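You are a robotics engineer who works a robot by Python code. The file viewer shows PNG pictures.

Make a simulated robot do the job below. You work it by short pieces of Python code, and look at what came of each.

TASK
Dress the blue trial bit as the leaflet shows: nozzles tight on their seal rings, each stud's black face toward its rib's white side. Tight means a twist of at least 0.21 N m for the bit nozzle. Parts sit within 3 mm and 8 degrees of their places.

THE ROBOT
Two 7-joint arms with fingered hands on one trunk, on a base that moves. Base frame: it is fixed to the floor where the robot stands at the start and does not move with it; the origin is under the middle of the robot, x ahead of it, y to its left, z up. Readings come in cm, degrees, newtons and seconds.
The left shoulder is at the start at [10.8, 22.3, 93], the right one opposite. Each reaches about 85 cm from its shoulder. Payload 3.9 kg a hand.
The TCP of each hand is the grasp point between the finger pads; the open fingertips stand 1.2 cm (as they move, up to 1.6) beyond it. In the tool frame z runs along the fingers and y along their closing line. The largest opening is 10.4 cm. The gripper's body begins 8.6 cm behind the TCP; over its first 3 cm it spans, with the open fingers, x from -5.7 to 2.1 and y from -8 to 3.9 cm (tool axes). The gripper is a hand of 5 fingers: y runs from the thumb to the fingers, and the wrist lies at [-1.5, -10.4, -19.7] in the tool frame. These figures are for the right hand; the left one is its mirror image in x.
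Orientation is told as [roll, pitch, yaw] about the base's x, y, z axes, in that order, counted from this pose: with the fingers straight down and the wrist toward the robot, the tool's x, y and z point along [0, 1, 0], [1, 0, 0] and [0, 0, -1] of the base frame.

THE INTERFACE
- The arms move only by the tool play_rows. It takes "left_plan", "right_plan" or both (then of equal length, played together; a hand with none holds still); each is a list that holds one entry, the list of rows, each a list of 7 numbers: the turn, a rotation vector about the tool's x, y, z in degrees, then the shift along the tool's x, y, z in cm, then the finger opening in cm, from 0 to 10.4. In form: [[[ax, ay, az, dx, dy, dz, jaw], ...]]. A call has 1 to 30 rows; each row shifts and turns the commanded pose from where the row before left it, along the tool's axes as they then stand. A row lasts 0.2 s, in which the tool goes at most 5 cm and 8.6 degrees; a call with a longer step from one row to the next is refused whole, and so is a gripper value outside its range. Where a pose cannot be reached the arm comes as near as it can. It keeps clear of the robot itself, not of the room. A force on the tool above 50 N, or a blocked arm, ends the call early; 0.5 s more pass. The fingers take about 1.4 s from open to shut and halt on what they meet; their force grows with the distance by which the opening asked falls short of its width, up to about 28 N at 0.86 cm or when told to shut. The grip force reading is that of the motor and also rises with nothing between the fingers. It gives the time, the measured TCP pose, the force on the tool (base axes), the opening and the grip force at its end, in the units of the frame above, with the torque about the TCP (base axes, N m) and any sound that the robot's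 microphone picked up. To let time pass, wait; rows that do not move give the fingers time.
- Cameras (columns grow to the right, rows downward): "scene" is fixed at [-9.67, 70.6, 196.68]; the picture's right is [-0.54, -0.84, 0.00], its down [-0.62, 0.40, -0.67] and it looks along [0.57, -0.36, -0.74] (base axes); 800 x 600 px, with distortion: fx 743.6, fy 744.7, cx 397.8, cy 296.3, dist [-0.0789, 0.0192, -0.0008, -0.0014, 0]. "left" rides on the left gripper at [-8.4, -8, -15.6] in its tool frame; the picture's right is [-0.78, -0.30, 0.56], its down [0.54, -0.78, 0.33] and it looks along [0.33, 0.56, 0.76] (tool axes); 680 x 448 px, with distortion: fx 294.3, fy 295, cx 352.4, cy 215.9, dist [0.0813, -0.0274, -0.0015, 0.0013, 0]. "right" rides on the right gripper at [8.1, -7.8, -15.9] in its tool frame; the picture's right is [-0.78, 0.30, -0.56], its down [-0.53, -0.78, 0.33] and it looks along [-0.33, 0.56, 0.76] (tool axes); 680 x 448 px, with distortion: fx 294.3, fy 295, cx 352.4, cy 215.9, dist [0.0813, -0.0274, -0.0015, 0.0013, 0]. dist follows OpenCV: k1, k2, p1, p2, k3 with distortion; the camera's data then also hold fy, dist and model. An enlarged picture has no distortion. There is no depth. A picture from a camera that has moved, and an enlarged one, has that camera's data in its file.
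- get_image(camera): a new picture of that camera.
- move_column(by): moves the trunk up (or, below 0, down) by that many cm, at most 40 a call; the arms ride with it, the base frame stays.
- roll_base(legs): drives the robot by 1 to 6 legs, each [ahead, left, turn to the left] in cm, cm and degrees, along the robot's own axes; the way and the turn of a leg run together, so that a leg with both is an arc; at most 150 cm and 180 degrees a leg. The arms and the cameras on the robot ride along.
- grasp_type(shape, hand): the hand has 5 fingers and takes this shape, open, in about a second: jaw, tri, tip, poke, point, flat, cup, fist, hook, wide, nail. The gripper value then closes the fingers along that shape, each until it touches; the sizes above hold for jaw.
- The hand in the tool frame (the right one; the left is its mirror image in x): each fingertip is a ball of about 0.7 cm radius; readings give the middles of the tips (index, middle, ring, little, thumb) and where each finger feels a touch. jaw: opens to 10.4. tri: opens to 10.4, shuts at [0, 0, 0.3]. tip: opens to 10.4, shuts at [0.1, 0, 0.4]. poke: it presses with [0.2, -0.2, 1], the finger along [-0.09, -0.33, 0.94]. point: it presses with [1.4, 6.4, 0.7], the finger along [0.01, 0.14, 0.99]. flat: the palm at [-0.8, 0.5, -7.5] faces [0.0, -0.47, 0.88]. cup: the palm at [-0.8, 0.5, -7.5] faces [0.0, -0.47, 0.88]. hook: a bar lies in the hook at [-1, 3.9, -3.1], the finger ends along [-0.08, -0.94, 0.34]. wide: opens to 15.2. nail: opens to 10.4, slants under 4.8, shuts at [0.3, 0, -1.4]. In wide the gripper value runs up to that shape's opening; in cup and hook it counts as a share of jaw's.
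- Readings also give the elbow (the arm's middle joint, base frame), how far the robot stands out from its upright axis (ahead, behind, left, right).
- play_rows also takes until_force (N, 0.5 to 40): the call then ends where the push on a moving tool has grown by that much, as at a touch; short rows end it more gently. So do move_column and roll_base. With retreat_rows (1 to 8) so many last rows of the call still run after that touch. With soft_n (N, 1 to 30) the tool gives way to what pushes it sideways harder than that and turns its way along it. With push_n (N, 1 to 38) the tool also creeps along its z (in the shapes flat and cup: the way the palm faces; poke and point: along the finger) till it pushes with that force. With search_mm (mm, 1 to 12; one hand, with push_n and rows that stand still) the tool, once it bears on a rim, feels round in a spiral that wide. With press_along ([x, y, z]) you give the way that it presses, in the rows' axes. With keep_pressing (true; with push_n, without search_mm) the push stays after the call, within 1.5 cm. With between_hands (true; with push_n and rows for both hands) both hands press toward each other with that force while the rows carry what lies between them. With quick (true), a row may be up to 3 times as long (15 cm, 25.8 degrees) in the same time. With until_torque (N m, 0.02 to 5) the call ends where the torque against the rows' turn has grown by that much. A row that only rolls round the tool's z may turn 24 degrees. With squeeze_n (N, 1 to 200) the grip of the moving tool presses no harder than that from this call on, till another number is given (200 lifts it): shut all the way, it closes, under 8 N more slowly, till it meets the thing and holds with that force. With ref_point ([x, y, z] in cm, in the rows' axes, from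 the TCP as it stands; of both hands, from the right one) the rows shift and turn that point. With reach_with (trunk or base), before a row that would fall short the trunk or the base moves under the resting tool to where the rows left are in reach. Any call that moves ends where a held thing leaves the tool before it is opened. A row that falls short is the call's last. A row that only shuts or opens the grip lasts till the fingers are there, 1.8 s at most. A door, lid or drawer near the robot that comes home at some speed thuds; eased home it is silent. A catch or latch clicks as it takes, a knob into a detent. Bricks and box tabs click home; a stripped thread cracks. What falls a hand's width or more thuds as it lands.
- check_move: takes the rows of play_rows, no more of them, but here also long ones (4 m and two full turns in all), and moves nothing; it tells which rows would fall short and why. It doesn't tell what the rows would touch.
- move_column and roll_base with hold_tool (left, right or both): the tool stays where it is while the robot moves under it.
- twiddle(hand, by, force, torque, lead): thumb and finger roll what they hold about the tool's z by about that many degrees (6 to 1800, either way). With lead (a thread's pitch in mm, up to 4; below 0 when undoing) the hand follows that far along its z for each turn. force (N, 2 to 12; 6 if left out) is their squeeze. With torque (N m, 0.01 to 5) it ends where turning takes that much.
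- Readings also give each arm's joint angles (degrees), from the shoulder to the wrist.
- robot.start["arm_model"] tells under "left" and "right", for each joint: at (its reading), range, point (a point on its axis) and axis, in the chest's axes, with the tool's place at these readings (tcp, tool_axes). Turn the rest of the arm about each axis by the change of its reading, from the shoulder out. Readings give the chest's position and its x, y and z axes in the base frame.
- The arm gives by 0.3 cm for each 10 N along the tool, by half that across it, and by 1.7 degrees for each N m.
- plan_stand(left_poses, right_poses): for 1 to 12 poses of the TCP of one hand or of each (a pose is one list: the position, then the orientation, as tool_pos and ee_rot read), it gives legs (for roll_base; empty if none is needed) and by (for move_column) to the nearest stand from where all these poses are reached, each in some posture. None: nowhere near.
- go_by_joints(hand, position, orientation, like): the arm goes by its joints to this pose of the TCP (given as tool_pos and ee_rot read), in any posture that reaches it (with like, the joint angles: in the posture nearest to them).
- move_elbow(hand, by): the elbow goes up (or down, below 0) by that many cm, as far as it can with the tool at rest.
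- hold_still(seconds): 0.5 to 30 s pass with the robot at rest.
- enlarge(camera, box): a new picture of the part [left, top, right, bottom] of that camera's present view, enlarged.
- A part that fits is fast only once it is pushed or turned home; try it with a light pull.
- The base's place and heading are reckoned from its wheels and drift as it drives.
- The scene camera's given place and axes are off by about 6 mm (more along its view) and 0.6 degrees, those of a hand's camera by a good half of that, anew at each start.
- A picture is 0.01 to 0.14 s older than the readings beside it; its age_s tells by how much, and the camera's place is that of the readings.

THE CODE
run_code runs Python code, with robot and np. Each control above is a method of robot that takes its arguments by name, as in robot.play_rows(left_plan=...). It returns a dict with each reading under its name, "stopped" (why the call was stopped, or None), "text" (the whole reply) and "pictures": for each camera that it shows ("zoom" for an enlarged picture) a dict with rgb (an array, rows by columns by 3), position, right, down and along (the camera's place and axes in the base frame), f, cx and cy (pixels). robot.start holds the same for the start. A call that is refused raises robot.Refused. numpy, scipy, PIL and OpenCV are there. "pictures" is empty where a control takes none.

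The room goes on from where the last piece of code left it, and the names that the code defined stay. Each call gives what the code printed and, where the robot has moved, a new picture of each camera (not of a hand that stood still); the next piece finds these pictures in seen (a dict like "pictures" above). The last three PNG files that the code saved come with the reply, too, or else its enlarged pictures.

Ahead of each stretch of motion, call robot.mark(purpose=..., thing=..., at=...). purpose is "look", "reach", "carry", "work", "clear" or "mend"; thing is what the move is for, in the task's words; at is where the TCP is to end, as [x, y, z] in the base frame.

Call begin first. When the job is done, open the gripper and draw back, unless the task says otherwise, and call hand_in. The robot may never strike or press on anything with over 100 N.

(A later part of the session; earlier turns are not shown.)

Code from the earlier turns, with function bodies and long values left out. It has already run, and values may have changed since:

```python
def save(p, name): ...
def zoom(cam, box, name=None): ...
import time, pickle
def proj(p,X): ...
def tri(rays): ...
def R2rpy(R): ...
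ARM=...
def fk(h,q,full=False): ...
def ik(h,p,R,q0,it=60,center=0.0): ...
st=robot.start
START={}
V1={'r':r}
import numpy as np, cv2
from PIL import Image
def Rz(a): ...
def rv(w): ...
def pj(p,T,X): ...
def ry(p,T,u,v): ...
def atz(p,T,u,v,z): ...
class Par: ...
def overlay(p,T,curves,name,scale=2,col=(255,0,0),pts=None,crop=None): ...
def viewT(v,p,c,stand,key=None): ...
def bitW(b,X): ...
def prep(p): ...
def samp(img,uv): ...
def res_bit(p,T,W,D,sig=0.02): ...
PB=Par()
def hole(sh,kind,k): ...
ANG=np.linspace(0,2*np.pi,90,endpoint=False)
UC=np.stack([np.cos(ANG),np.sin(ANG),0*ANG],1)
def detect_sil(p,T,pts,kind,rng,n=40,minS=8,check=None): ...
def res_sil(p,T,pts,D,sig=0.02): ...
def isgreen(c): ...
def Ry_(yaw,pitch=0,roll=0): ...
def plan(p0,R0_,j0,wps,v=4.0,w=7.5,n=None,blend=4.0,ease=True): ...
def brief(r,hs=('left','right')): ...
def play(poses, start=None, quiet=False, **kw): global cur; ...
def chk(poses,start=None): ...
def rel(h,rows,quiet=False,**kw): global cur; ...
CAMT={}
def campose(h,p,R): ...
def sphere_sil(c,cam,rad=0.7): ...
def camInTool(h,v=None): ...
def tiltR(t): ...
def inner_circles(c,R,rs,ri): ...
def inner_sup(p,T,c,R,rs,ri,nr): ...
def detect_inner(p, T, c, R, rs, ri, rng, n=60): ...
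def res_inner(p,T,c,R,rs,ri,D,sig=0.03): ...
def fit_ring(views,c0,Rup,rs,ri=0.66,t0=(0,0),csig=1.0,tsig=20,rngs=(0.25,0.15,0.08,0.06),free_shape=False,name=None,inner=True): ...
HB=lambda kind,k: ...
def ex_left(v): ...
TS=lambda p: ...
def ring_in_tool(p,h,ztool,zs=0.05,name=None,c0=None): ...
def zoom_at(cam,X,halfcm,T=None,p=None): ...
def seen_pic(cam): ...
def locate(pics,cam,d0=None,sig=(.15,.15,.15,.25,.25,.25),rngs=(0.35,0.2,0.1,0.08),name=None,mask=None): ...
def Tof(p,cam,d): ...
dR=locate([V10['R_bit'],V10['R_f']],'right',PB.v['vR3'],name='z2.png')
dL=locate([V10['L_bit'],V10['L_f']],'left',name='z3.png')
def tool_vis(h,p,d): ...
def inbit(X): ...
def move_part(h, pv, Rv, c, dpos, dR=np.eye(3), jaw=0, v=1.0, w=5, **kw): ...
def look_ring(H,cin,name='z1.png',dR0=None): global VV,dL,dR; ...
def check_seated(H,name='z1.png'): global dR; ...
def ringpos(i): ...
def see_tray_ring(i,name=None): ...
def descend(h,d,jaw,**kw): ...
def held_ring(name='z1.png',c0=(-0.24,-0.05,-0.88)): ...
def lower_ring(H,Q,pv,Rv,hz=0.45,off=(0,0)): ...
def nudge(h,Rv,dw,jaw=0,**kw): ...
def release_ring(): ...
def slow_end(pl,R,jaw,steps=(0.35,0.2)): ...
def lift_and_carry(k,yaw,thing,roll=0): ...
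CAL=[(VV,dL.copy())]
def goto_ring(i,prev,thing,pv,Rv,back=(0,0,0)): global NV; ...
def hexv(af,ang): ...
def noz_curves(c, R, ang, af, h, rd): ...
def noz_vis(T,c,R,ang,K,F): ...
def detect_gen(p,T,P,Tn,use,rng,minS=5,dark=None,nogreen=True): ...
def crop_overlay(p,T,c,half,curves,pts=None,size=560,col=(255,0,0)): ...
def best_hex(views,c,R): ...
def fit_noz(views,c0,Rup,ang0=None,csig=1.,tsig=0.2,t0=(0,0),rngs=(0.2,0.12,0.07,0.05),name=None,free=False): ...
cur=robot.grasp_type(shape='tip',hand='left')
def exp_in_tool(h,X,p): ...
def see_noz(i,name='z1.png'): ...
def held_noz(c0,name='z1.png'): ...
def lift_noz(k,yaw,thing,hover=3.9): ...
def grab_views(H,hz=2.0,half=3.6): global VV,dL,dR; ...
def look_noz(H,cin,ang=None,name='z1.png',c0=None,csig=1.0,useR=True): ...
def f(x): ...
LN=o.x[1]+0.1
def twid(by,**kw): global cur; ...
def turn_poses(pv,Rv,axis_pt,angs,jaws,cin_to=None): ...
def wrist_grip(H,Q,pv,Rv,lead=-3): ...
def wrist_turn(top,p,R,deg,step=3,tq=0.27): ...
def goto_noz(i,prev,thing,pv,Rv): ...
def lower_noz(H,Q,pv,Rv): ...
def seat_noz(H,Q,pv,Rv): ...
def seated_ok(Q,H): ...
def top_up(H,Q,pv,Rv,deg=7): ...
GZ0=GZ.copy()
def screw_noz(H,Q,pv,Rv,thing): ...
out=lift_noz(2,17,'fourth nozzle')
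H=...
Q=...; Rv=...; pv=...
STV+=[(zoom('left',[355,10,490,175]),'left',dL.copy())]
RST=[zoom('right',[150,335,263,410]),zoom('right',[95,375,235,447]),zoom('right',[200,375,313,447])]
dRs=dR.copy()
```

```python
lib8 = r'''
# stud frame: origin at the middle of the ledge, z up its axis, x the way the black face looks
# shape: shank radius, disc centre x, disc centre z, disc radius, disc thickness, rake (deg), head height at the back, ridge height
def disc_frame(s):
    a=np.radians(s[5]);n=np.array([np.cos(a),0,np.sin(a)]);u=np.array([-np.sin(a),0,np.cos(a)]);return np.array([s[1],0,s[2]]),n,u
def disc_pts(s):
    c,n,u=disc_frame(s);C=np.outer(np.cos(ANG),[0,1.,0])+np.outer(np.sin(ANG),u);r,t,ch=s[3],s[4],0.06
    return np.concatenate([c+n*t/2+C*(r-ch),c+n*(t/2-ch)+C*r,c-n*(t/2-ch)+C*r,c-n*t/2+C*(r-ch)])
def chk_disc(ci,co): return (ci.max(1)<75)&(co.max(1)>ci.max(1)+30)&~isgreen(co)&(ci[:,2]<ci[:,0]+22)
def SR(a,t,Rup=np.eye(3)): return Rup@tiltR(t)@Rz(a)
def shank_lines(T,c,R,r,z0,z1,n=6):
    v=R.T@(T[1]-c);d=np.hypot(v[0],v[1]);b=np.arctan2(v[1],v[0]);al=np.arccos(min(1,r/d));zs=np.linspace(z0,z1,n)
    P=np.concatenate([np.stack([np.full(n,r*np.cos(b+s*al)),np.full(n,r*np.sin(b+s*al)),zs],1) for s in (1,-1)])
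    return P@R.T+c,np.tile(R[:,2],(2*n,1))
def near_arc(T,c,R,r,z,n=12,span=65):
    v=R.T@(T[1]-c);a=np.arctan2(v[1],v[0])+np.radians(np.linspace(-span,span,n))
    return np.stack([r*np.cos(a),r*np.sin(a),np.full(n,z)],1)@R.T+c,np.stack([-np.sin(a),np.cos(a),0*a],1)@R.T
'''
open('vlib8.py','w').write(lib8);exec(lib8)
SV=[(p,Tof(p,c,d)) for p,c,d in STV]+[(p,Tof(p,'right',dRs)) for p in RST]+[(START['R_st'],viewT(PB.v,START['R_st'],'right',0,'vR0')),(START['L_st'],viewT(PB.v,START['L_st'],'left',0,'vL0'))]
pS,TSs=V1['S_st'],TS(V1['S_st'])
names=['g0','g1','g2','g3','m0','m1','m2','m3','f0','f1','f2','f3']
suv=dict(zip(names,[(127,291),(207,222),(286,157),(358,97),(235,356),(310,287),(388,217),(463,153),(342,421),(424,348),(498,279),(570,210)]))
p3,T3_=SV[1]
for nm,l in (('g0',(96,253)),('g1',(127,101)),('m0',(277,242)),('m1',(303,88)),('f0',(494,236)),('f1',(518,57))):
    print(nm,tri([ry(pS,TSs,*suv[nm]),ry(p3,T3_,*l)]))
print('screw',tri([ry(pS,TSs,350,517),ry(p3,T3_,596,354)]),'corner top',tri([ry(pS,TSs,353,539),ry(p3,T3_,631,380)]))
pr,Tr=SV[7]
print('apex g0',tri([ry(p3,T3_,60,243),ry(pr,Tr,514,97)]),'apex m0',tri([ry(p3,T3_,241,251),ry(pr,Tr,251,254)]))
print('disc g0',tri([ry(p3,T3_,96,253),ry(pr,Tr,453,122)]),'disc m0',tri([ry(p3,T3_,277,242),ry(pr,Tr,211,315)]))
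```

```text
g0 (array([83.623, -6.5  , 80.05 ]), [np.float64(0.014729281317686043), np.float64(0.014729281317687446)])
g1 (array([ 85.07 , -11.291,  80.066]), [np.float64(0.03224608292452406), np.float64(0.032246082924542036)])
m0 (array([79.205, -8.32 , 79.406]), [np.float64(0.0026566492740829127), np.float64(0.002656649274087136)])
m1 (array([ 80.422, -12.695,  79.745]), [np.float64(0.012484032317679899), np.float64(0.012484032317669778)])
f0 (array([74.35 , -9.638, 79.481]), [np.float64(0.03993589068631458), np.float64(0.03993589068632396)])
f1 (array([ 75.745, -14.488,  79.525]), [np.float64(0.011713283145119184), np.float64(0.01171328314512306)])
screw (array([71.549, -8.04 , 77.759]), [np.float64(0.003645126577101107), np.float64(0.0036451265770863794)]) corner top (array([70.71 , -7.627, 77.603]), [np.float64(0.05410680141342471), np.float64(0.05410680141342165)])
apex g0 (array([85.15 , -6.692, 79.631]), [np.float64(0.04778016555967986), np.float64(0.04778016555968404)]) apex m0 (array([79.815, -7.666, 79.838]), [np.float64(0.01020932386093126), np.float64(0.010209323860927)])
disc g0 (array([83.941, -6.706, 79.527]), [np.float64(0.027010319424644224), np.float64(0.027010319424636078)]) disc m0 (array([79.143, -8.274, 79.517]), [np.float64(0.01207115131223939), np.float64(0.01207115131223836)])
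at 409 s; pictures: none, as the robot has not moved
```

```python
def inview(p,T,X,m=25):
    uv,z=pj(p,T,X);H_,W_=p['rgb'].shape[:2];return z[0]>0 and m<uv[0,0]<W_-m and m<uv[0,1]<H_-m
def disc_score(views,c,R,s):
    # darkness inside against just outside the disc's outline
    sc=0
    for p,T in views:
        pts=disc_pts(s)@R.T+c;uv,z=pj(p,T,pts);a=np.arange(30)*2*np.pi/30;nr=np.stack([np.cos(a),np.sin(a)],1);q=uv[(uv@nr.T).argmax(0)];ppc=p['f']/np.median(z)
        im=prep(p)['_c'];i_=samp(im,q-0.08*ppc*nr).max(1);o_=samp(im,q+0.08*ppc*nr).max(1);sc+=np.clip(np.minimum(o_,110)-np.maximum(i_,45),-40,60).mean()
    return sc
SS={'g':np.array([0.9,0.15,0.75,0.75,0.32,20.]),'m':np.array([0.75,0.12,0.7,0.68,0.3,20.])}
from scipy.optimize import minimize
ST={}
for nm in names:
    k='g' if nm[0]=='g' else 'm';s=SS[k];dc=atz(pS,TSs,*suv[nm],79.55);vs=[(p,T) for p,T in SV if inview(p,T,dc)]
    best=None
    for a in range(130,265,15):
        def c_of(x): R=Rz(x[3]*30);return x[:3]-R@disc_frame(s)[0],R
        o=minimize(lambda x:-disc_score(vs,*c_of(x),s),np.r_[dc+[0.1,0,0],a/30],method='Nelder-Mead',options=dict(maxfev=60,initial_simplex=np.r_[dc+[0.1,0,0],a/30]+np.r_[np.zeros((1,4)),np.eye(4)*0.2]))
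        if best is None or o.fun<best[0]: best=(o.fun,c_of(o.x)[0],o.x[3]*30)
    ST[nm]=dict(c=best[1],a=best[2],vs=vs,k=k);print(nm,len(vs),round(best[0]/len(vs),1),best[1],round(best[2]))
PS=Par()
for k in SS: PS.add('s'+k,SS[k],[.2,.3,1e-3,.2,.1,10])
for nm in names: PS.add(nm,np.r_[ST[nm]['c'],ST[nm]['a']],[1,1,1,30])
for rng in (0.2,0.12,0.08):
    DD={}
    for nm in names:
        x=PS.v[nm];s=PS.v['s'+ST[nm]['k']];R=Rz(x[3]);DD[nm]=[]
        for p,T in ST[nm]['vs']:
            D=detect_sil(p,T,disc_pts(s)@R.T+x[:3],'dk',rng,n=30,minS=5,check=chk_disc)
            P,Tn=shank_lines(T,x[:3],R,s[0],-0.6,-0.1,4);E=detect_gen(p,T,P,Tn,np.ones(len(P),bool),rng*1.3);DD[nm].append((D,E))
    def f(v):
        out=[]
        for nm in names:
            x=v[nm];s=v['s'+ST[nm]['k']];R=Rz(x[3]);pts=disc_pts(s)[::2]@R.T+x[:3]
            for (p,T),(D,E) in zip(ST[nm]['vs'],DD[nm]):
                out+=[res_sil(p,T,pts,D,0.03),res_bit(p,T,shank_lines(T,x[:3],R,s[0],-0.6,-0.1,4)[0],E,0.04)]
        return np.concatenate(out)
    o=PS.solve(f,max_nfev=6);print(np.std(o.fun),PS.v['sg'],PS.v['sm'])
for nm in names: print(nm,PS.v[nm],PS.sd[nm])
def stud_ov(p,T,c,R,s,size=280,pts=None):
    return crop_overlay(p,T,c+R[:,2]*0.3,2.0,[(disc_pts(s)@R.T+c)[::4],(UC*s[0])[::3]@R.T+c,shank_lines(T,c,R,s[0],-1,0)[0]],pts,size=size)
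rows=[]
for nm in ('g0','g1','m0','f0'):
    x=PS.v[nm];ims=[stud_ov(p,T,x[:3],Rz(x[3]),PS.v['s'+ST[nm]['k']],330) for p,T in ST[nm]['vs']]
    rows.append(np.hstack([ims[i] for i in (1,2,-3,-1)]))
Image.fromarray(np.vstack(rows)).save('z1.png')
```

```text
g0 9 -32.6 [84.091 -6.825 78.899] 164
g1 9 -33.0 [ 85.585 -11.567  78.889] 190
g2 8 -33.4 [ 87.031 -16.317  78.923] 203
g3 6 -29.3 [ 88.378 -20.968  78.972] 217
m0 10 -43.9 [79.251 -8.185 78.761] 223
m1 10 -38.9 [ 80.703 -12.928  78.852] 163
m2 6 -38.9 [ 82.156 -17.722  78.823] 168
m3 5 -32.5 [ 83.638 -22.507  78.78 ] 194
f0 9 -43.2 [74.46  -9.64  78.801] 196
f1 7 -38.5 [ 75.838 -14.413  78.893] 206
f2 5 -36.6 [ 77.366 -19.143  78.834] 220
f3 5 -31.2 [ 78.822 -23.938  78.846] 150
0.860821788114853 [ 0.917  0.161  0.75   0.856  0.293 17.063] [ 0.794  0.146  0.7    0.728  0.3   16.637]
0.7565746598648926 [ 0.92   0.158  0.75   0.871  0.292 16.861] [ 0.796  0.145  0.7    0.733  0.286 17.003]
0.6608465657011422 [ 0.925  0.158  0.75   0.871  0.29  16.787] [ 0.799  0.146  0.7    0.731  0.287 17.168]
g0 [ 84.038  -6.697  78.91  177.515] [0.007 0.004 0.009 0.585]
g1 [ 85.531 -11.488  78.861 197.558] [0.007 0.004 0.009 0.566]
g2 [ 86.98  -16.255  78.871 206.28 ] [0.008 0.006 0.01  0.555]
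g3 [ 88.41  -21.011  78.898 219.247] [0.01  0.011 0.011 0.669]
m0 [ 79.267  -8.169  78.79  221.287] [0.005 0.004 0.008 0.537]
m1 [ 80.72  -12.948  78.803 162.479] [0.005 0.005 0.009 0.681]
m2 [ 82.163 -17.695  78.825 176.285] [0.008 0.01  0.012 0.774]
m3 [ 83.602 -22.437  78.845 195.285] [0.02  0.026 0.028 0.765]
f0 [ 74.473  -9.616  78.814 196.559] [0.004 0.004 0.008 0.512]
f1 [ 75.885 -14.431  78.824 205.483] [0.006 0.007 0.01  0.572]
f2 [ 77.372 -19.106  78.86  217.988] [0.012 0.019 0.023 0.676]
f3 [ 78.829 -23.893  78.869 162.528] [0.013 0.022 0.023 0.892]
at 409 s; pictures: z1.png
```

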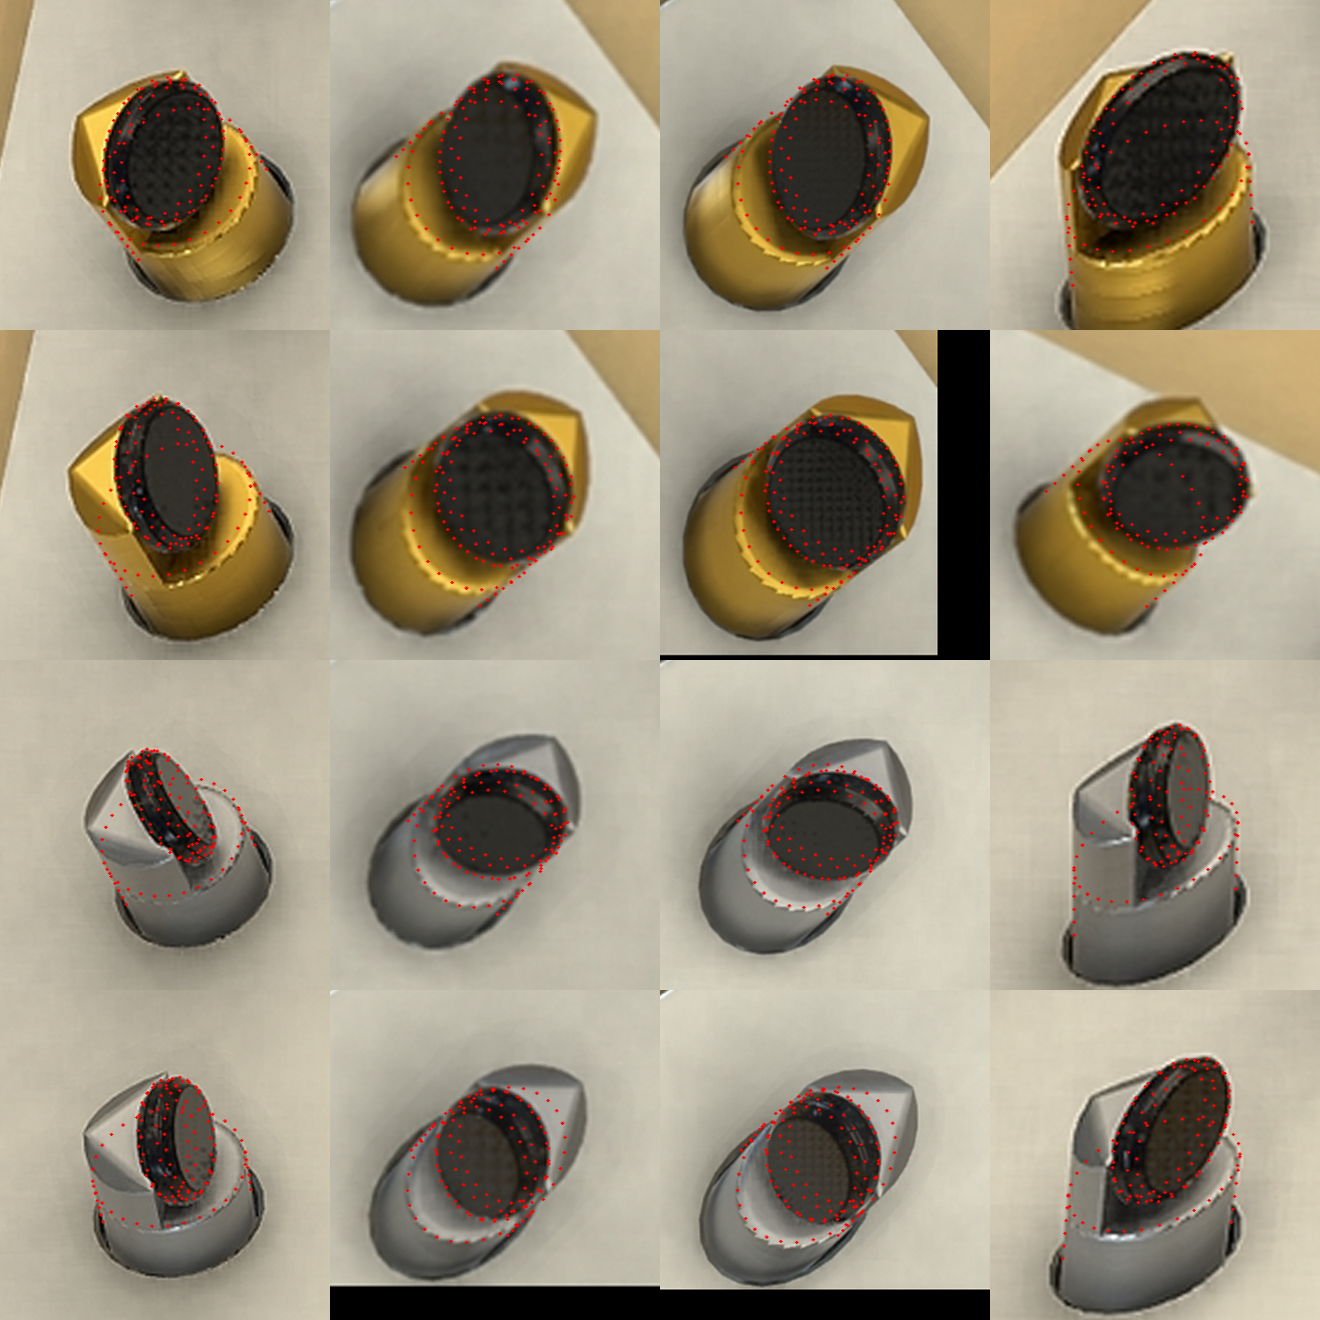

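```python
Cp0=np.array(cur['chest position']);CR0=np.array(cur['chest axes']).T;hd=cur['robot x, y, heading'][2]
FW=Rz(hd)@[1,0,0];LF=Rz(hd)@[0,1,0]
def best_ik(h,p,R,shift,flip):
    # wrist centre and elbow circle, by sampling the swivel through restarts
    Cp=Cp0+shift;pc=CR0.T@(np.array(p)-Cp);Rc=CR0.T@R;best=None;rng=ARM[h]['rng']
    for q0 in ([90,40,-85,95],[80,60,-60,80],[100,20,-110,80]):
        for w in ([60,-60,60],[110,-70,-60],[60,-70,150],[130,-70,-140]):
            w=np.array(w,float)
            if not flip: w=np.array([w[0]-180,-w[1],(w[2]+360)%360-180])
            q,e=ik(h,pc,Rc,np.r_[q0,w],it=30,center=0.1)
            if e<0.1 and (q[5]<0)==flip:
                el=Cp+CR0@fk(h,q,True)[2][3];m=min(np.min(q-rng[:,0]),np.min(rng[:,1]-q))
                if el[2]>100 and (best is None or m>best[0]): best=(m,q,el)
        if best and best[0]>20: break
    return best
def place_pose(kind,k,rel=180,lean=None):
    c,n=hole(PB.v['sh'],kind,k);c=bitW(PB.v['bit'],c);n=Rz(PB.v['bit'][3])@n;face=PB.v['bit'][3]+90*k+90
    R=Ry_(face-rel)
    if kind==3:
        ax=Rz(face)@[1,0,0];R=rv(ax*(25 if lean is None else lean))@R
    return c+n*2.0,R
t0=time.time()
for fw,lf in ((6,0),(11,0),(11,6)):
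    sh_=FW*fw+LF*lf;print('shift',fw,lf)
    for flip in (False,True):
        s=''
        for k in range(4):
            for kind in (2,3):
                b=best_ik('right',*place_pose(kind,k),sh_,flip);s+=f" {'ULDR'[k]}{kind}:"+(f"{b[0]:.0f}" if b else '--')
        for nm,rels in (('f0',(180,)),('g3',(180,)),('m0',(180,360)),('m1',(180,0)),('g0',(0,))):
            for rl in rels:
                x=PS.v[nm];b=best_ik('right',x[:3]+[0,0,1],Ry_(x[3]-rl),sh_,flip);s+=f" {nm}/{rl}:"+(f"{b[0]:.0f}" if b else '--')
        print('  flip',flip,s)
print(time.time()-t0)
```

```text
shift 6 0
  flip False  U2:-- U3:-- L2:18 L3:-- D2:30 D3:27 R2:36 R3:33 f0/180:7 g3/180:2 m0/180:26 m0/360:18 m1/180:20 m1/0:26 g0/0:19
  flip True  U2:-- U3:-- L2:18 L3:-- D2:30 D3:27 R2:31 R3:33 f0/180:15 g3/180:49 m0/180:29 m0/360:12 m1/180:26 m1/0:22 g0/0:15
shift 11 0
  flip False  U2:5 U3:-- L2:18 L3:-- D2:21 D3:20 R2:42 R3:22 f0/180:0 g3/180:9 m0/180:19 m0/360:21 m1/180:15 m1/0:30 g0/0:23
  flip True  U2:-- U3:-- L2:18 L3:-- D2:21 D3:20 R2:37 R3:22 f0/180:7 g3/180:39 m0/180:19 m0/360:17 m1/180:17 m1/0:27 g0/0:21
shift 11 6
  flip False  U2:7 U3:-- L2:20 L3:8 D2:15 D3:10 R2:38 R3:22 f0/180:3 g3/180:4 m0/180:22 m0/360:20 m1/180:12 m1/0:26 g0/0:23
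  flip True  U2:0 U3:-- L2:22 L3:8 D2:15 D3:10 R2:34 R3:22 f0/180:9 g3/180:47 m0/180:22 m0/360:15 m1/180:18 m1/0:23 g0/0:19
10.87723970413208
at 409 s; pictures: none, as the robot has not moved
```

```python
JOBS=[('m2',1,1,180),('f0',1,2,180),('m0',1,3,180),('m1',1,0,0),('f1',2,2,180),('m3',2,1,180),('f2',2,3,180),('f3',2,0,0),('g2',3,2,180),('g1',3,1,180),('g3',3,3,180),('g0',3,0,0)]
LEAN={0:5,1:8,2:20,3:20}
def job_poses(nm,kind,k,rl):
    pp,Rp=place_pose(kind,k,rl,LEAN[k]);x=PS.v[nm];Rk=Ry_(x[3]-rl)
    if kind==3: Rk=rv(Rz(x[3])@[1,0,0]*(LEAN[k]-25)*1.0)@Rk
    return x[:3]+[0,0,1],Rk,pp,Rp
n=Rz(PB.v['bit'][3])@hole(PB.v['sh'],3,1)[1];print(n,-place_pose(3,1)[1][:,2])
for fw,lf in ((0,0),(6,0),(7,3)):
    s=f'{fw},{lf}:'
    for j in JOBS:
        pk,Rk,pp,Rp=job_poses(*j);a=best_ik('right',pk,Rk,FW*fw+LF*lf,True);b=best_ik('right',pp+[0,0,3],Rp,FW*fw+LF*lf,True)
        s+=f" {j[0]}:"+(f"{a[0]:.0f}" if a else '--')+'/'+(f"{b[0]:.0f}" if b else '--')
        if fw==6 and a and b: print(j,a[1].round(),a[2].round(),b[1].round(),b[2].round())
    print(s)
```

```text
[0.199 0.374 0.906] [0.198 0.373 0.906]
0,0: m2:39/19 f0:26/46 m0:41/21 m1:17/51 f1:29/43 m3:44/15 f2:36/22 f3:17/52 g2:57/34 g1:54/-- g3:63/41 g0:--/53
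('m2', 1, 1, 180) [ 62.  67. -86. 117.  29. -67.  86.] [ 60. -45. 109.] [ 118.   -3. -112.   86.   88.  -93.  128.] [ 67.  -8. 129.]
('f0', 1, 2, 180) [ 36.  60. -61. 129.  22. -73.  68.] [ 57. -43. 101.] [ 95.  27. -85. 111.  69. -66.  43.] [ 72. -24. 117.]
('m0', 1, 3, 180) [ 65.  63. -88. 115.  43. -45.  44.] [ 62. -43. 108.] [ 95.  21. -86.  77. 127. -88. -78.] [ 72. -21. 117.]
('m1', 1, 0, 0) [  77.   42.  -93.   68.  116.  -93. -123.] [ 69. -33. 109.] [ 94.  33. -84. 105.  74. -63.  31.] [ 71. -27. 116.]
('f1', 2, 2, 180) [ 46.  73. -73. 126.  30. -53.  60.] [ 56. -47. 108.] [ 95.  24. -86. 113.  68. -68.  48.] [ 72. -23. 117.]
('m3', 2, 1, 180) [ 60.  77. -84. 112.  40. -43.  58.] [ 56. -48. 111.] [ 112.   -5. -107.   78.   82.  -97.  124.] [ 68.  -7. 126.]
('f2', 2, 3, 180) [ 63.  81. -91. 119.  47. -33.  36.] [ 54. -49. 112.] [ 95.  26. -86.  84. 127. -86. -77.] [ 72. -24. 117.]
('f3', 2, 0, 0) [  76.   57.  -94.   74.  114.  -94. -132.] [ 65. -40. 110.] [ 93.  34. -84. 102.  77. -62.  25.] [ 71. -28. 116.]
('g2', 3, 2, 180) [ 67.  68. -88. 101.  56. -37.  40.] [ 60. -45. 110.] [ 97.   9. -89. 117.  53. -87.  57.] [ 72. -14. 118.]
('g1', 3, 1, 180) [ 64.  66. -86. 103.  52. -34.  58.] [ 61. -44. 109.] [ 101.  -16.  -97.   53.   69. -107.  106.] [ 66.  -1. 120.]
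('g3', 3, 3, 180) [ 67.  71. -87.  91.  89. -33.  -5.] [ 59. -46. 110.] [ 83.  43. -73. 108. 117. -74. -81.] [ 69. -33. 112.]
('g0', 3, 0, 0) [  75.   34.  -88.   54.  119.  -94. -151.] [ 70. -29. 107.] [ 91.  37. -82.  94.  85. -60.  14.] [ 71. -30. 115.]
6,0: m2:27/20 f0:15/33 m0:29/27 m1:22/39 f1:18/31 m3:32/18 f2:25/29 f3:21/42 g2:43/27 g1:41/7 g3:53/36 g0:21/50
7,3: m2:26/23 f0:14/28 m0:28/28 m1:22/34 f1:18/25 m3:34/22 f2:26/29 f3:22/38 g2:43/21 g1:41/13 g3:55/33 g0:19/47
at 409 s; pictures: none, as the robot has not moved
```

```python
SH=FW*7+LF*3
allH=np.array([HB(t,k) for k in range(4) for t in (1,2,3)]+[HB('n',k)+[0,0,1.8] for k in range(4)])
for p,yaw,pit in [((73,44,103),-45,-25),((73,44,103),-50,-28),((72,45,104),-50,-22)]:
    R=Rz(yaw)@Ry_(0,pit);T=campose('left',p,R);q=dict(st['pictures']['left']);q.update(position=T[1],right=T[0][:,0],down=T[0][:,1],along=T[0][:,2]);uv=proj(q,np.r_[allH,allH+[0,0,4]])
    pl=plan(pv,Rv,3.7,[(pv+[0,0,6],Rv,3.7,4),(np.array(p)-SH,R,3.7)])
    print(p,yaw,pit,T[1],uv.min(0).round(),uv.max(0).round(),len(pl),chk({'left':pl},start={'left':(pv,Rv)}))
q0=np.array(cur['right_joint angles']);x=PS.v['m2']
for z in (92,98):
    b=best_ik('right',np.r_[x[:2],z],Ry_(x[3]-180),SH,True);print(b[1].round())
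    for s in np.linspace(0,1,7):
        p,R=fk('right',q0+(b[1]-q0)*s);p=Cp0+SH+CR0@p;R=CR0@R;print('  ',p.round(1),R2rpy(R).round(),'cam',(p+R@CAMT['right'][1]).round(1))
```

```text
(73, 44, 103) -45 -25 [ 57.343  47.792 113.8  ] [449.  -7.] [615. 147.] 10 every row is in reach
(73, 44, 103) -50 -28 [ 57.382  49.561 113.065] [436.  22.] [589. 161.] 10 every row is in reach
(72, 45, 104) -50 -22 [ 57.108  49.695 115.505] [425.   7.] [569. 147.] 10 every row is in reach
[ 67.  77. -70. 126.  47. -76.  72.]
   [ 85.8  -5.3 103.1] [  0. -25.  48.] cam [ 70.6 -10.1 114. ]
   [ 81.4   1.5 111.1] [67. -9. 13.] cam [ 74.3 -11.7 123.3]
   [ 84.4   0.1 119.9] [124.  31.  16.] cam [ 81.8 -18.9 122.2]
   [ 91.3  -7.  120.4] [-152.   39.   63.] cam [ 83.4 -22.2 111.6]
   [ 94.7 -13.9 111.7] [-92.   4.  75.] cam [ 77.7 -18.  103.6]
   [ 91.  -17.2 100.2] [-39. -18.  41.] cam [ 73.1 -11.4 104.5]
   [ 82.2 -17.7  92. ] [ 0.  0. -4.] cam [ 74.9  -9.1 107.7]
[ 76.  77. -67. 126.  56. -83.  68.]
   [ 85.8  -5.3 103.1] [  0. -25.  48.] cam [ 70.6 -10.1 114. ]
   [ 81.5   1.7 113.1] [ 69. -11.  13.] cam [ 74.1 -12.  124.6]
   [ 84.4  -0.5 123.8] [127.  27.  16.] cam [ 81.3 -19.5 124.7]
   [ 91.4  -8.5 125.4] [-153.   34.   59.] cam [ 83.3 -22.6 115.1]
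   [ 95.  -15.5 117. ] [-94.   1.  70.] cam [ 78.1 -17.9 108. ]
   [ 91.3 -18.1 105.7] [-40. -19.  38.] cam [ 73.6 -11.4 109.7]
   [ 82.2 -17.7  98. ] [ 0.  0. -4.] cam [ 74.9  -9.1 113.7]
at 409 s; pictures: scene
```

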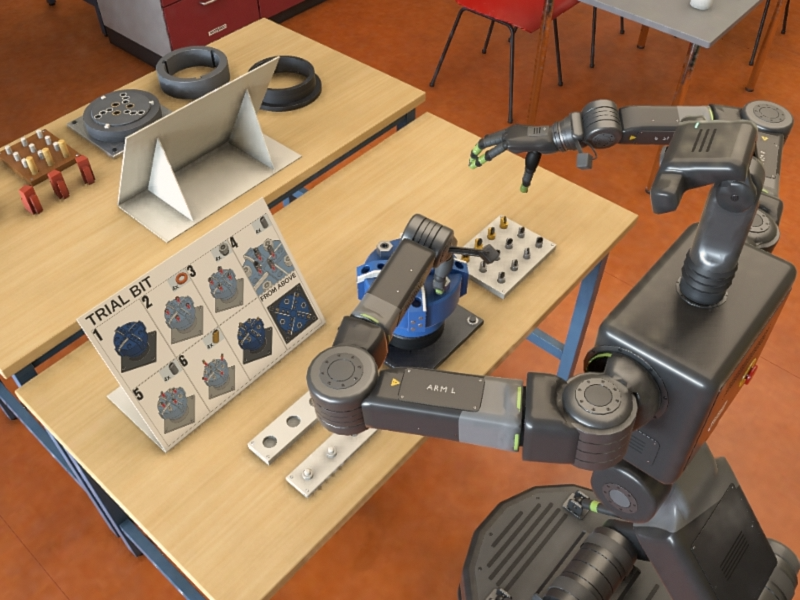

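```python
LW=(np.array([73.5,44,103.5])-SH,Rz(-50)@Ry_(0,-31),3.7)
robot.mark(purpose='clear',thing='fourth nozzle',at=[float(x) for x in LW[0]+SH])
rel('left',[[0,0,0,0,0,0,3.7]],quiet=True)
pl=plan(pv,Rv,3.7,[(pv+[0,0,6],Rv,3.7,4),LW]);print(chk({'left':pl},start={'left':(pv,Rv)}))
play({'left':pl},start={'left':(pv,Rv)})
PRE={'r':cur,'L':zoom('left',[420,0,660,200]),'R':zoom('right',[0,35,245,235])}
robot.mark(purpose='reach',thing='first inner grey stud',at=[float(x) for x in PS.v['m2'][:3]+[0,0,1]])
cur=robot.roll_base(legs=[[7,3,0]]);brief(cur);print(cur['robot x, y, heading'],cur['chest position'],cur['stands out'])
POST={'r':cur,'L':zoom('left',[420,20,610,200],'z1.png'),'R':zoom('right',[0,0,230,200],'z2.png')}
```

```text
every row is in reach
t=413.2 stopped=None
 left pos [67.75, 39.08, 103.59] rot [0.6, -31.1, -51.0] F [0.4, 0.9, -0.3] T [0.02, 0.01, 0.02] open 3.59 grip 0.1 q [67.8, 65.0, -56.1, 86.0, 135.2, -58.4, -62.7]
  >> left joints allow a turn about the tool's z of: [120.0, -40.0]
t=414.9 stopped=None
 left pos [73.53, 43.93, 103.77] rot [0.6, -31.1, -51.0] F [-0.9, 0.0, -0.1] T [0.01, -0.01, 0.03] open 3.59 grip 0.1 q [67.9, 64.9, -56.1, 85.9, 135.2, -58.5, -62.7]
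 right pos [85.89, -5.05, 102.97] rot [0.2, -24.8, 48.1] F [0.7, 0.3, 0.6] T [0.01, -0.02, -0.02] open 10.35 grip 0.0 q [95.4, 76.3, -91.5, 118.7, -107.6, 30.4, -158.6]
[31.21, 3.96, 16.5] [29.42, 3.59, 116.05] [57.3, 38.2, 58.1, 60.4]
at 415 s; pictures: scene, right, left, z1.png, z2.png
```

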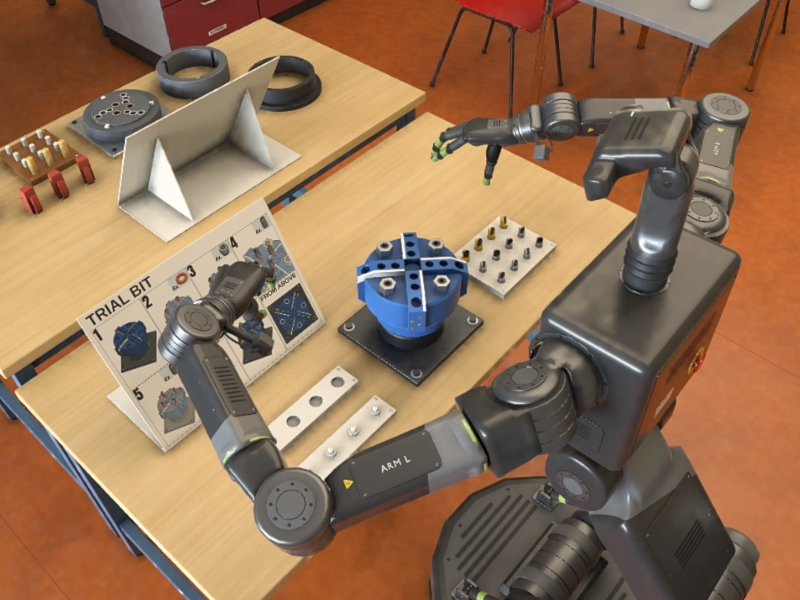

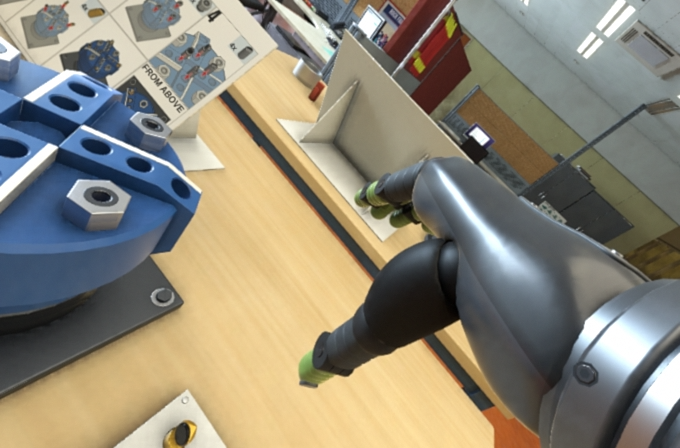

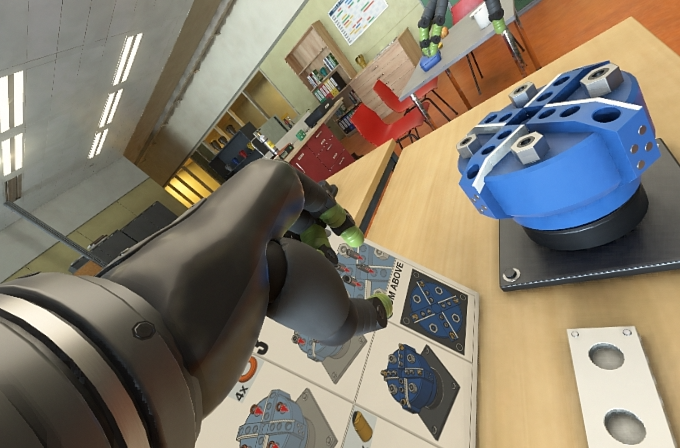

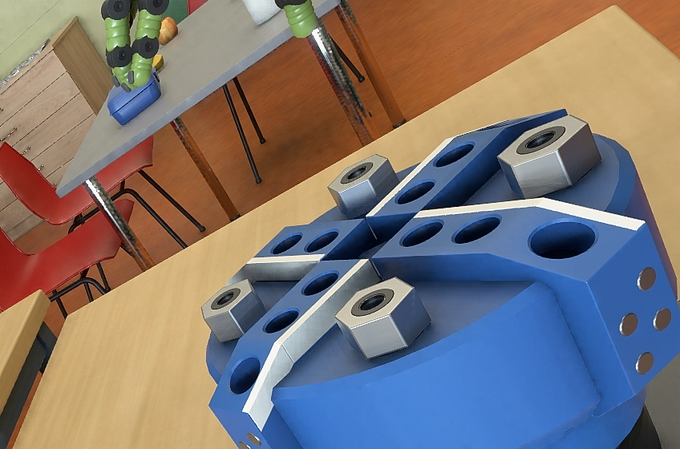

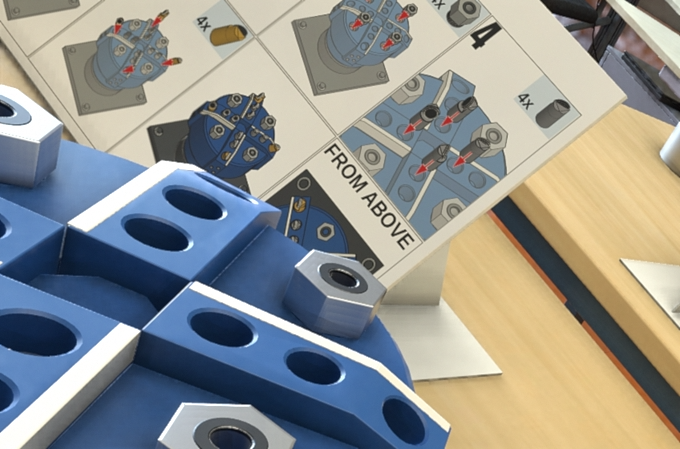

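```python
for nm,V in (('pre',PRE),('post',POST)):
    V['dL']=locate([V['L']],'left');V['dR']=locate([V['R']],'right')
    for h,k in (('left','L'),('right','R')):
        p=V[k];print(nm,h,'tool seen minus read',tool_vis(h,p,V['d'+k])[0]-np.array(V['r'][h+'_tool_pos']))
T=camInTool('right');pa=zoom('right',[345,165,435,235]);pb=zoom('right',[280,335,360,395])
ims=[overlay(q,T,[sphere_sil(np.array(c),T[1]) for c in cur['right_fingertips']],None,scale=1,col=(0,0,255)) for q in (pa,pb)]
Image.fromarray(np.hstack(ims)).save('z1.png');print(cur['right_fingertips'],st['right_fingertips'])
FJ=(pa,pb,cur['right_fingertips'])
```

```text
locate left [-0.036 -0.081 -0.117  0.016  0.074 -0.067] [294] 0.4
 locate right [-0.126 -0.06   0.004 -0.011  0.022 -0.081] [315] 0.39
pre left tool seen minus read [-0.115 -0.083  0.017]
pre right tool seen minus read [-0.026  0.083  0.09 ]
 locate left [ 0.002 -0.07  -0.164 -0.118  0.03  -0.08 ] [312] 0.34
 locate right [-0.163 -0.054  0.143  0.049  0.013 -0.023] [213] 0.32
post left tool seen minus read [-0.095  0.079 -0.099]
post right tool seen minus read [-0.072  0.116  0.092]
[[0.52, 5.77, 0.29], [-1.06, 5.89, 0.33], [-2.77, 5.89, -0.02], [-4.32, 5.65, -1.93], [0.02, -5.87, 0.18]] [[0.52, 5.77, 0.29], [-1.06, 5.89, 0.33], [-2.77, 5.89, -0.02], [-4.32, 5.65, -1.93], [0.02, -5.87, 0.18]]
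at 415 s; pictures: z1.png
```

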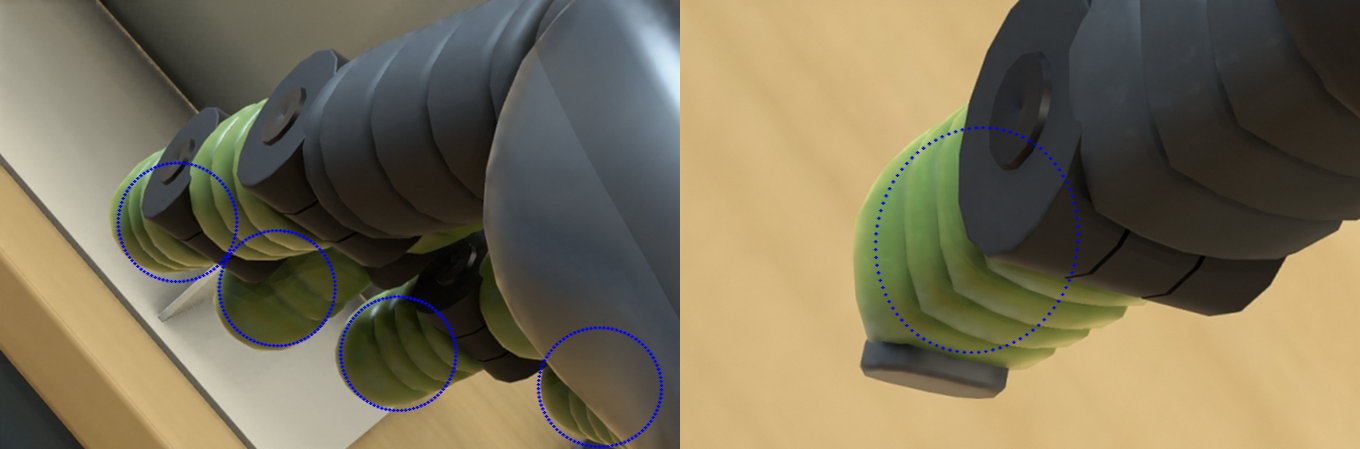

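```python
Cp0=np.array(cur['chest position']);CR0=np.array(cur['chest axes']).T
x=PS.v['m2'];Rk=Ry_(x[3]-180);ph=np.r_[x[:2],91.0]
b=best_ik('right',ph,Rk,np.zeros(3),True);q_like=ik('right',CR0.T@(ph-Cp0),CR0.T@Rk,[70,66,-85,120,38,-72,80])[0];print(b[1].round(),q_like.round())
cur=robot.grasp_type(shape='tip',hand='right')
try:
    cur=robot.go_by_joints(hand='right',position=[float(v) for v in ph],orientation=[float(v) for v in R2rpy(Rk)],like=[float(v) for v in q_like]);brief(cur,('right',))
except robot.Refused as e: print('refused',e)
```

```text
[ 65.  77. -70. 125.  46. -75.  73.] [ 75.  78. -81. 125.  47. -73.  74.]
t=420.9 stopped=None
 right pos [82.23, -17.59, 90.87] rot [-0.2, 0.2, -3.7] F [-0.1, -0.6, -0.1] T [-0.03, 0.01, 0.01] open 10.4 grip 0.1 q [68.4, 77.3, -74.2, 125.2, 45.8, -74.0, 73.8]
at 421 s; pictures: scene, right
```

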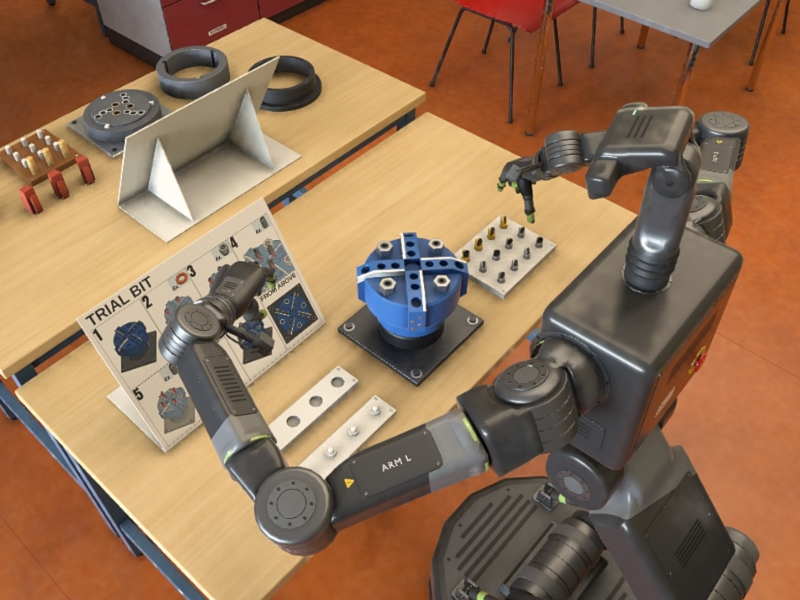

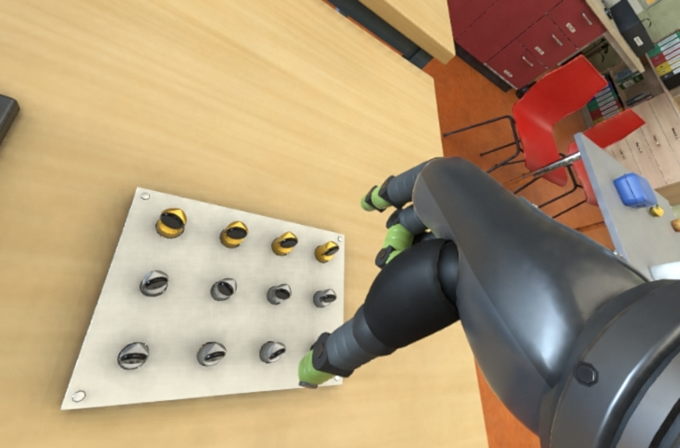

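```python
LEFTOVER=list(names)
def sshape(nm): return PS.v['sg' if nm[0]=='g' else 'sm']
def det_stud(p,T,c,R,s,rng,zr=(-0.8,-0.15),n=4):
    D=detect_sil(p,T,disc_pts(s)@R.T+c,'dk',rng,n=36,minS=5,check=chk_disc)
    P,Tn=shank_lines(T,c,R,s[0],*zr,n);return D,detect_gen(p,T,P,Tn,np.ones(len(P),bool),rng*1.3)
def res_stud(p,T,c,R,s,DE,zr=(-0.8,-0.15),n=4):
    return np.r_[res_sil(p,T,disc_pts(s)[::2]@R.T+c,DE[0],0.03),res_bit(p,T,shank_lines(T,c,R,s[0],*zr,n)[0],DE[1],0.05)]
def locate_tray(pics,which=None,d0=None):
    Q=Par();Q.add('d',np.zeros(6) if d0 is None else d0,[.15,.15,.15,.25,.25,.25]);which=which or LEFTOVER
    for rng in (0.3,0.2,0.12,0.08):
        items=[]
        for p in pics:
            T=Tof(p,'right',Q.v['d'])
            for nm in which:
                x=PS.v[nm]
                if inview(p,T,x[:3]+[0,0,.7],10): items.append((p,nm,det_stud(p,T,x[:3],Rz(x[3]),sshape(nm),rng)))
        def f(v):
            Ts={id(p):Tof(p,'right',v['d']) for p in pics}
            return np.concatenate([res_stud(p,Ts[id(p)],PS.v[nm][:3],Rz(PS.v[nm][3]),sshape(nm),DE) for p,nm,DE in items])
        o=Q.solve(f,max_nfev=12)
    print(' tray',Q.v['d'],len(items),round(float(np.std(o.fun)),2));return Q.v['d']
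TOP=[zoom('right',b) for b in ([130,195,260,310],[230,210,355,320],[105,310,240,385],[205,305,320,385])]
dT0=locate_tray(TOP);pv,Rv=tool_vis('right',TOP[0],dT0);print(pv,R2rpy(Rv),cur['right_tool_pos'])
for nm in names: ST[nm]['vs']+=[(p,Tof(p,'right',dT0)) for p in TOP if inview(p,Tof(p,'right',dT0),PS.v[nm][:3]+[0,0,.7],40)]
old={nm:PS.v[nm].copy() for nm in names}
for rng in (0.1,0.07):
    DD={nm:[det_stud(p,T,PS.v[nm][:3],Rz(PS.v[nm][3]),sshape(nm),rng) for p,T in ST[nm]['vs']] for nm in names}
    def f(v): return np.concatenate([res_stud(p,T,v[nm][:3],Rz(v[nm][3]),v['s'+ST[nm]['k']],DE) for nm in names for (p,T),DE in zip(ST[nm]['vs'],DD[nm])])
    o=PS.solve(f,max_nfev=5)
print(np.std(o.fun),PS.v['sg'],PS.v['sm'])
for nm in names: print(nm,PS.v[nm],PS.v[nm]-old[nm])
ims=[stud_ov(*ST[nm]['vs'][-1],PS.v[nm][:3],Rz(PS.v[nm][3]),sshape(nm),330) for nm in names]
Image.fromarray(np.vstack([np.hstack(ims[4*i:4*i+4]) for i in range(3)])).save('z1.png')
```

```text
tray [ 0.247  0.091  0.061 -0.001 -0.403  0.183] 14 0.71
[ 82.105 -17.687  90.973] [ 0.284  0.29  -3.632] [82.23, -17.59, 90.87]
0.6277178952665485 [ 0.936  0.157  0.75   0.867  0.295 16.956] [ 0.809  0.146  0.7    0.729  0.298 16.983]
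g0 [ 84.04   -6.697  78.913 177.453] [ 0.002 -0.     0.003 -0.062]
g1 [ 85.525 -11.485  78.867 197.265] [-0.006  0.003  0.006 -0.293]
g2 [ 86.965 -16.248  78.885 206.656] [-0.014  0.007  0.015  0.376]
g3 [ 88.4   -21.001  78.906 219.357] [-0.01   0.01   0.008  0.11 ]
m0 [ 79.263  -8.166  78.795 221.717] [-0.005  0.003  0.005  0.431]
m1 [ 80.718 -12.946  78.804 162.622] [-0.001  0.002  0.002  0.143]
m2 [ 82.16  -17.694  78.829 177.074] [-0.003  0.002  0.003  0.789]
m3 [ 83.601 -22.438  78.845 195.752] [-0.001 -0.001 -0.     0.467]
f0 [ 74.477  -9.62   78.807 196.845] [ 0.004 -0.005 -0.007  0.286]
f1 [ 75.892 -14.442  78.812 206.538] [ 0.007 -0.01  -0.012  1.055]
f2 [ 77.402 -19.156  78.803 218.741] [ 0.03  -0.05  -0.057  0.753]
f3 [ 78.82  -23.88   78.881 163.618] [-0.009  0.013  0.012  1.09 ]
at 421 s; pictures: z1.png
```

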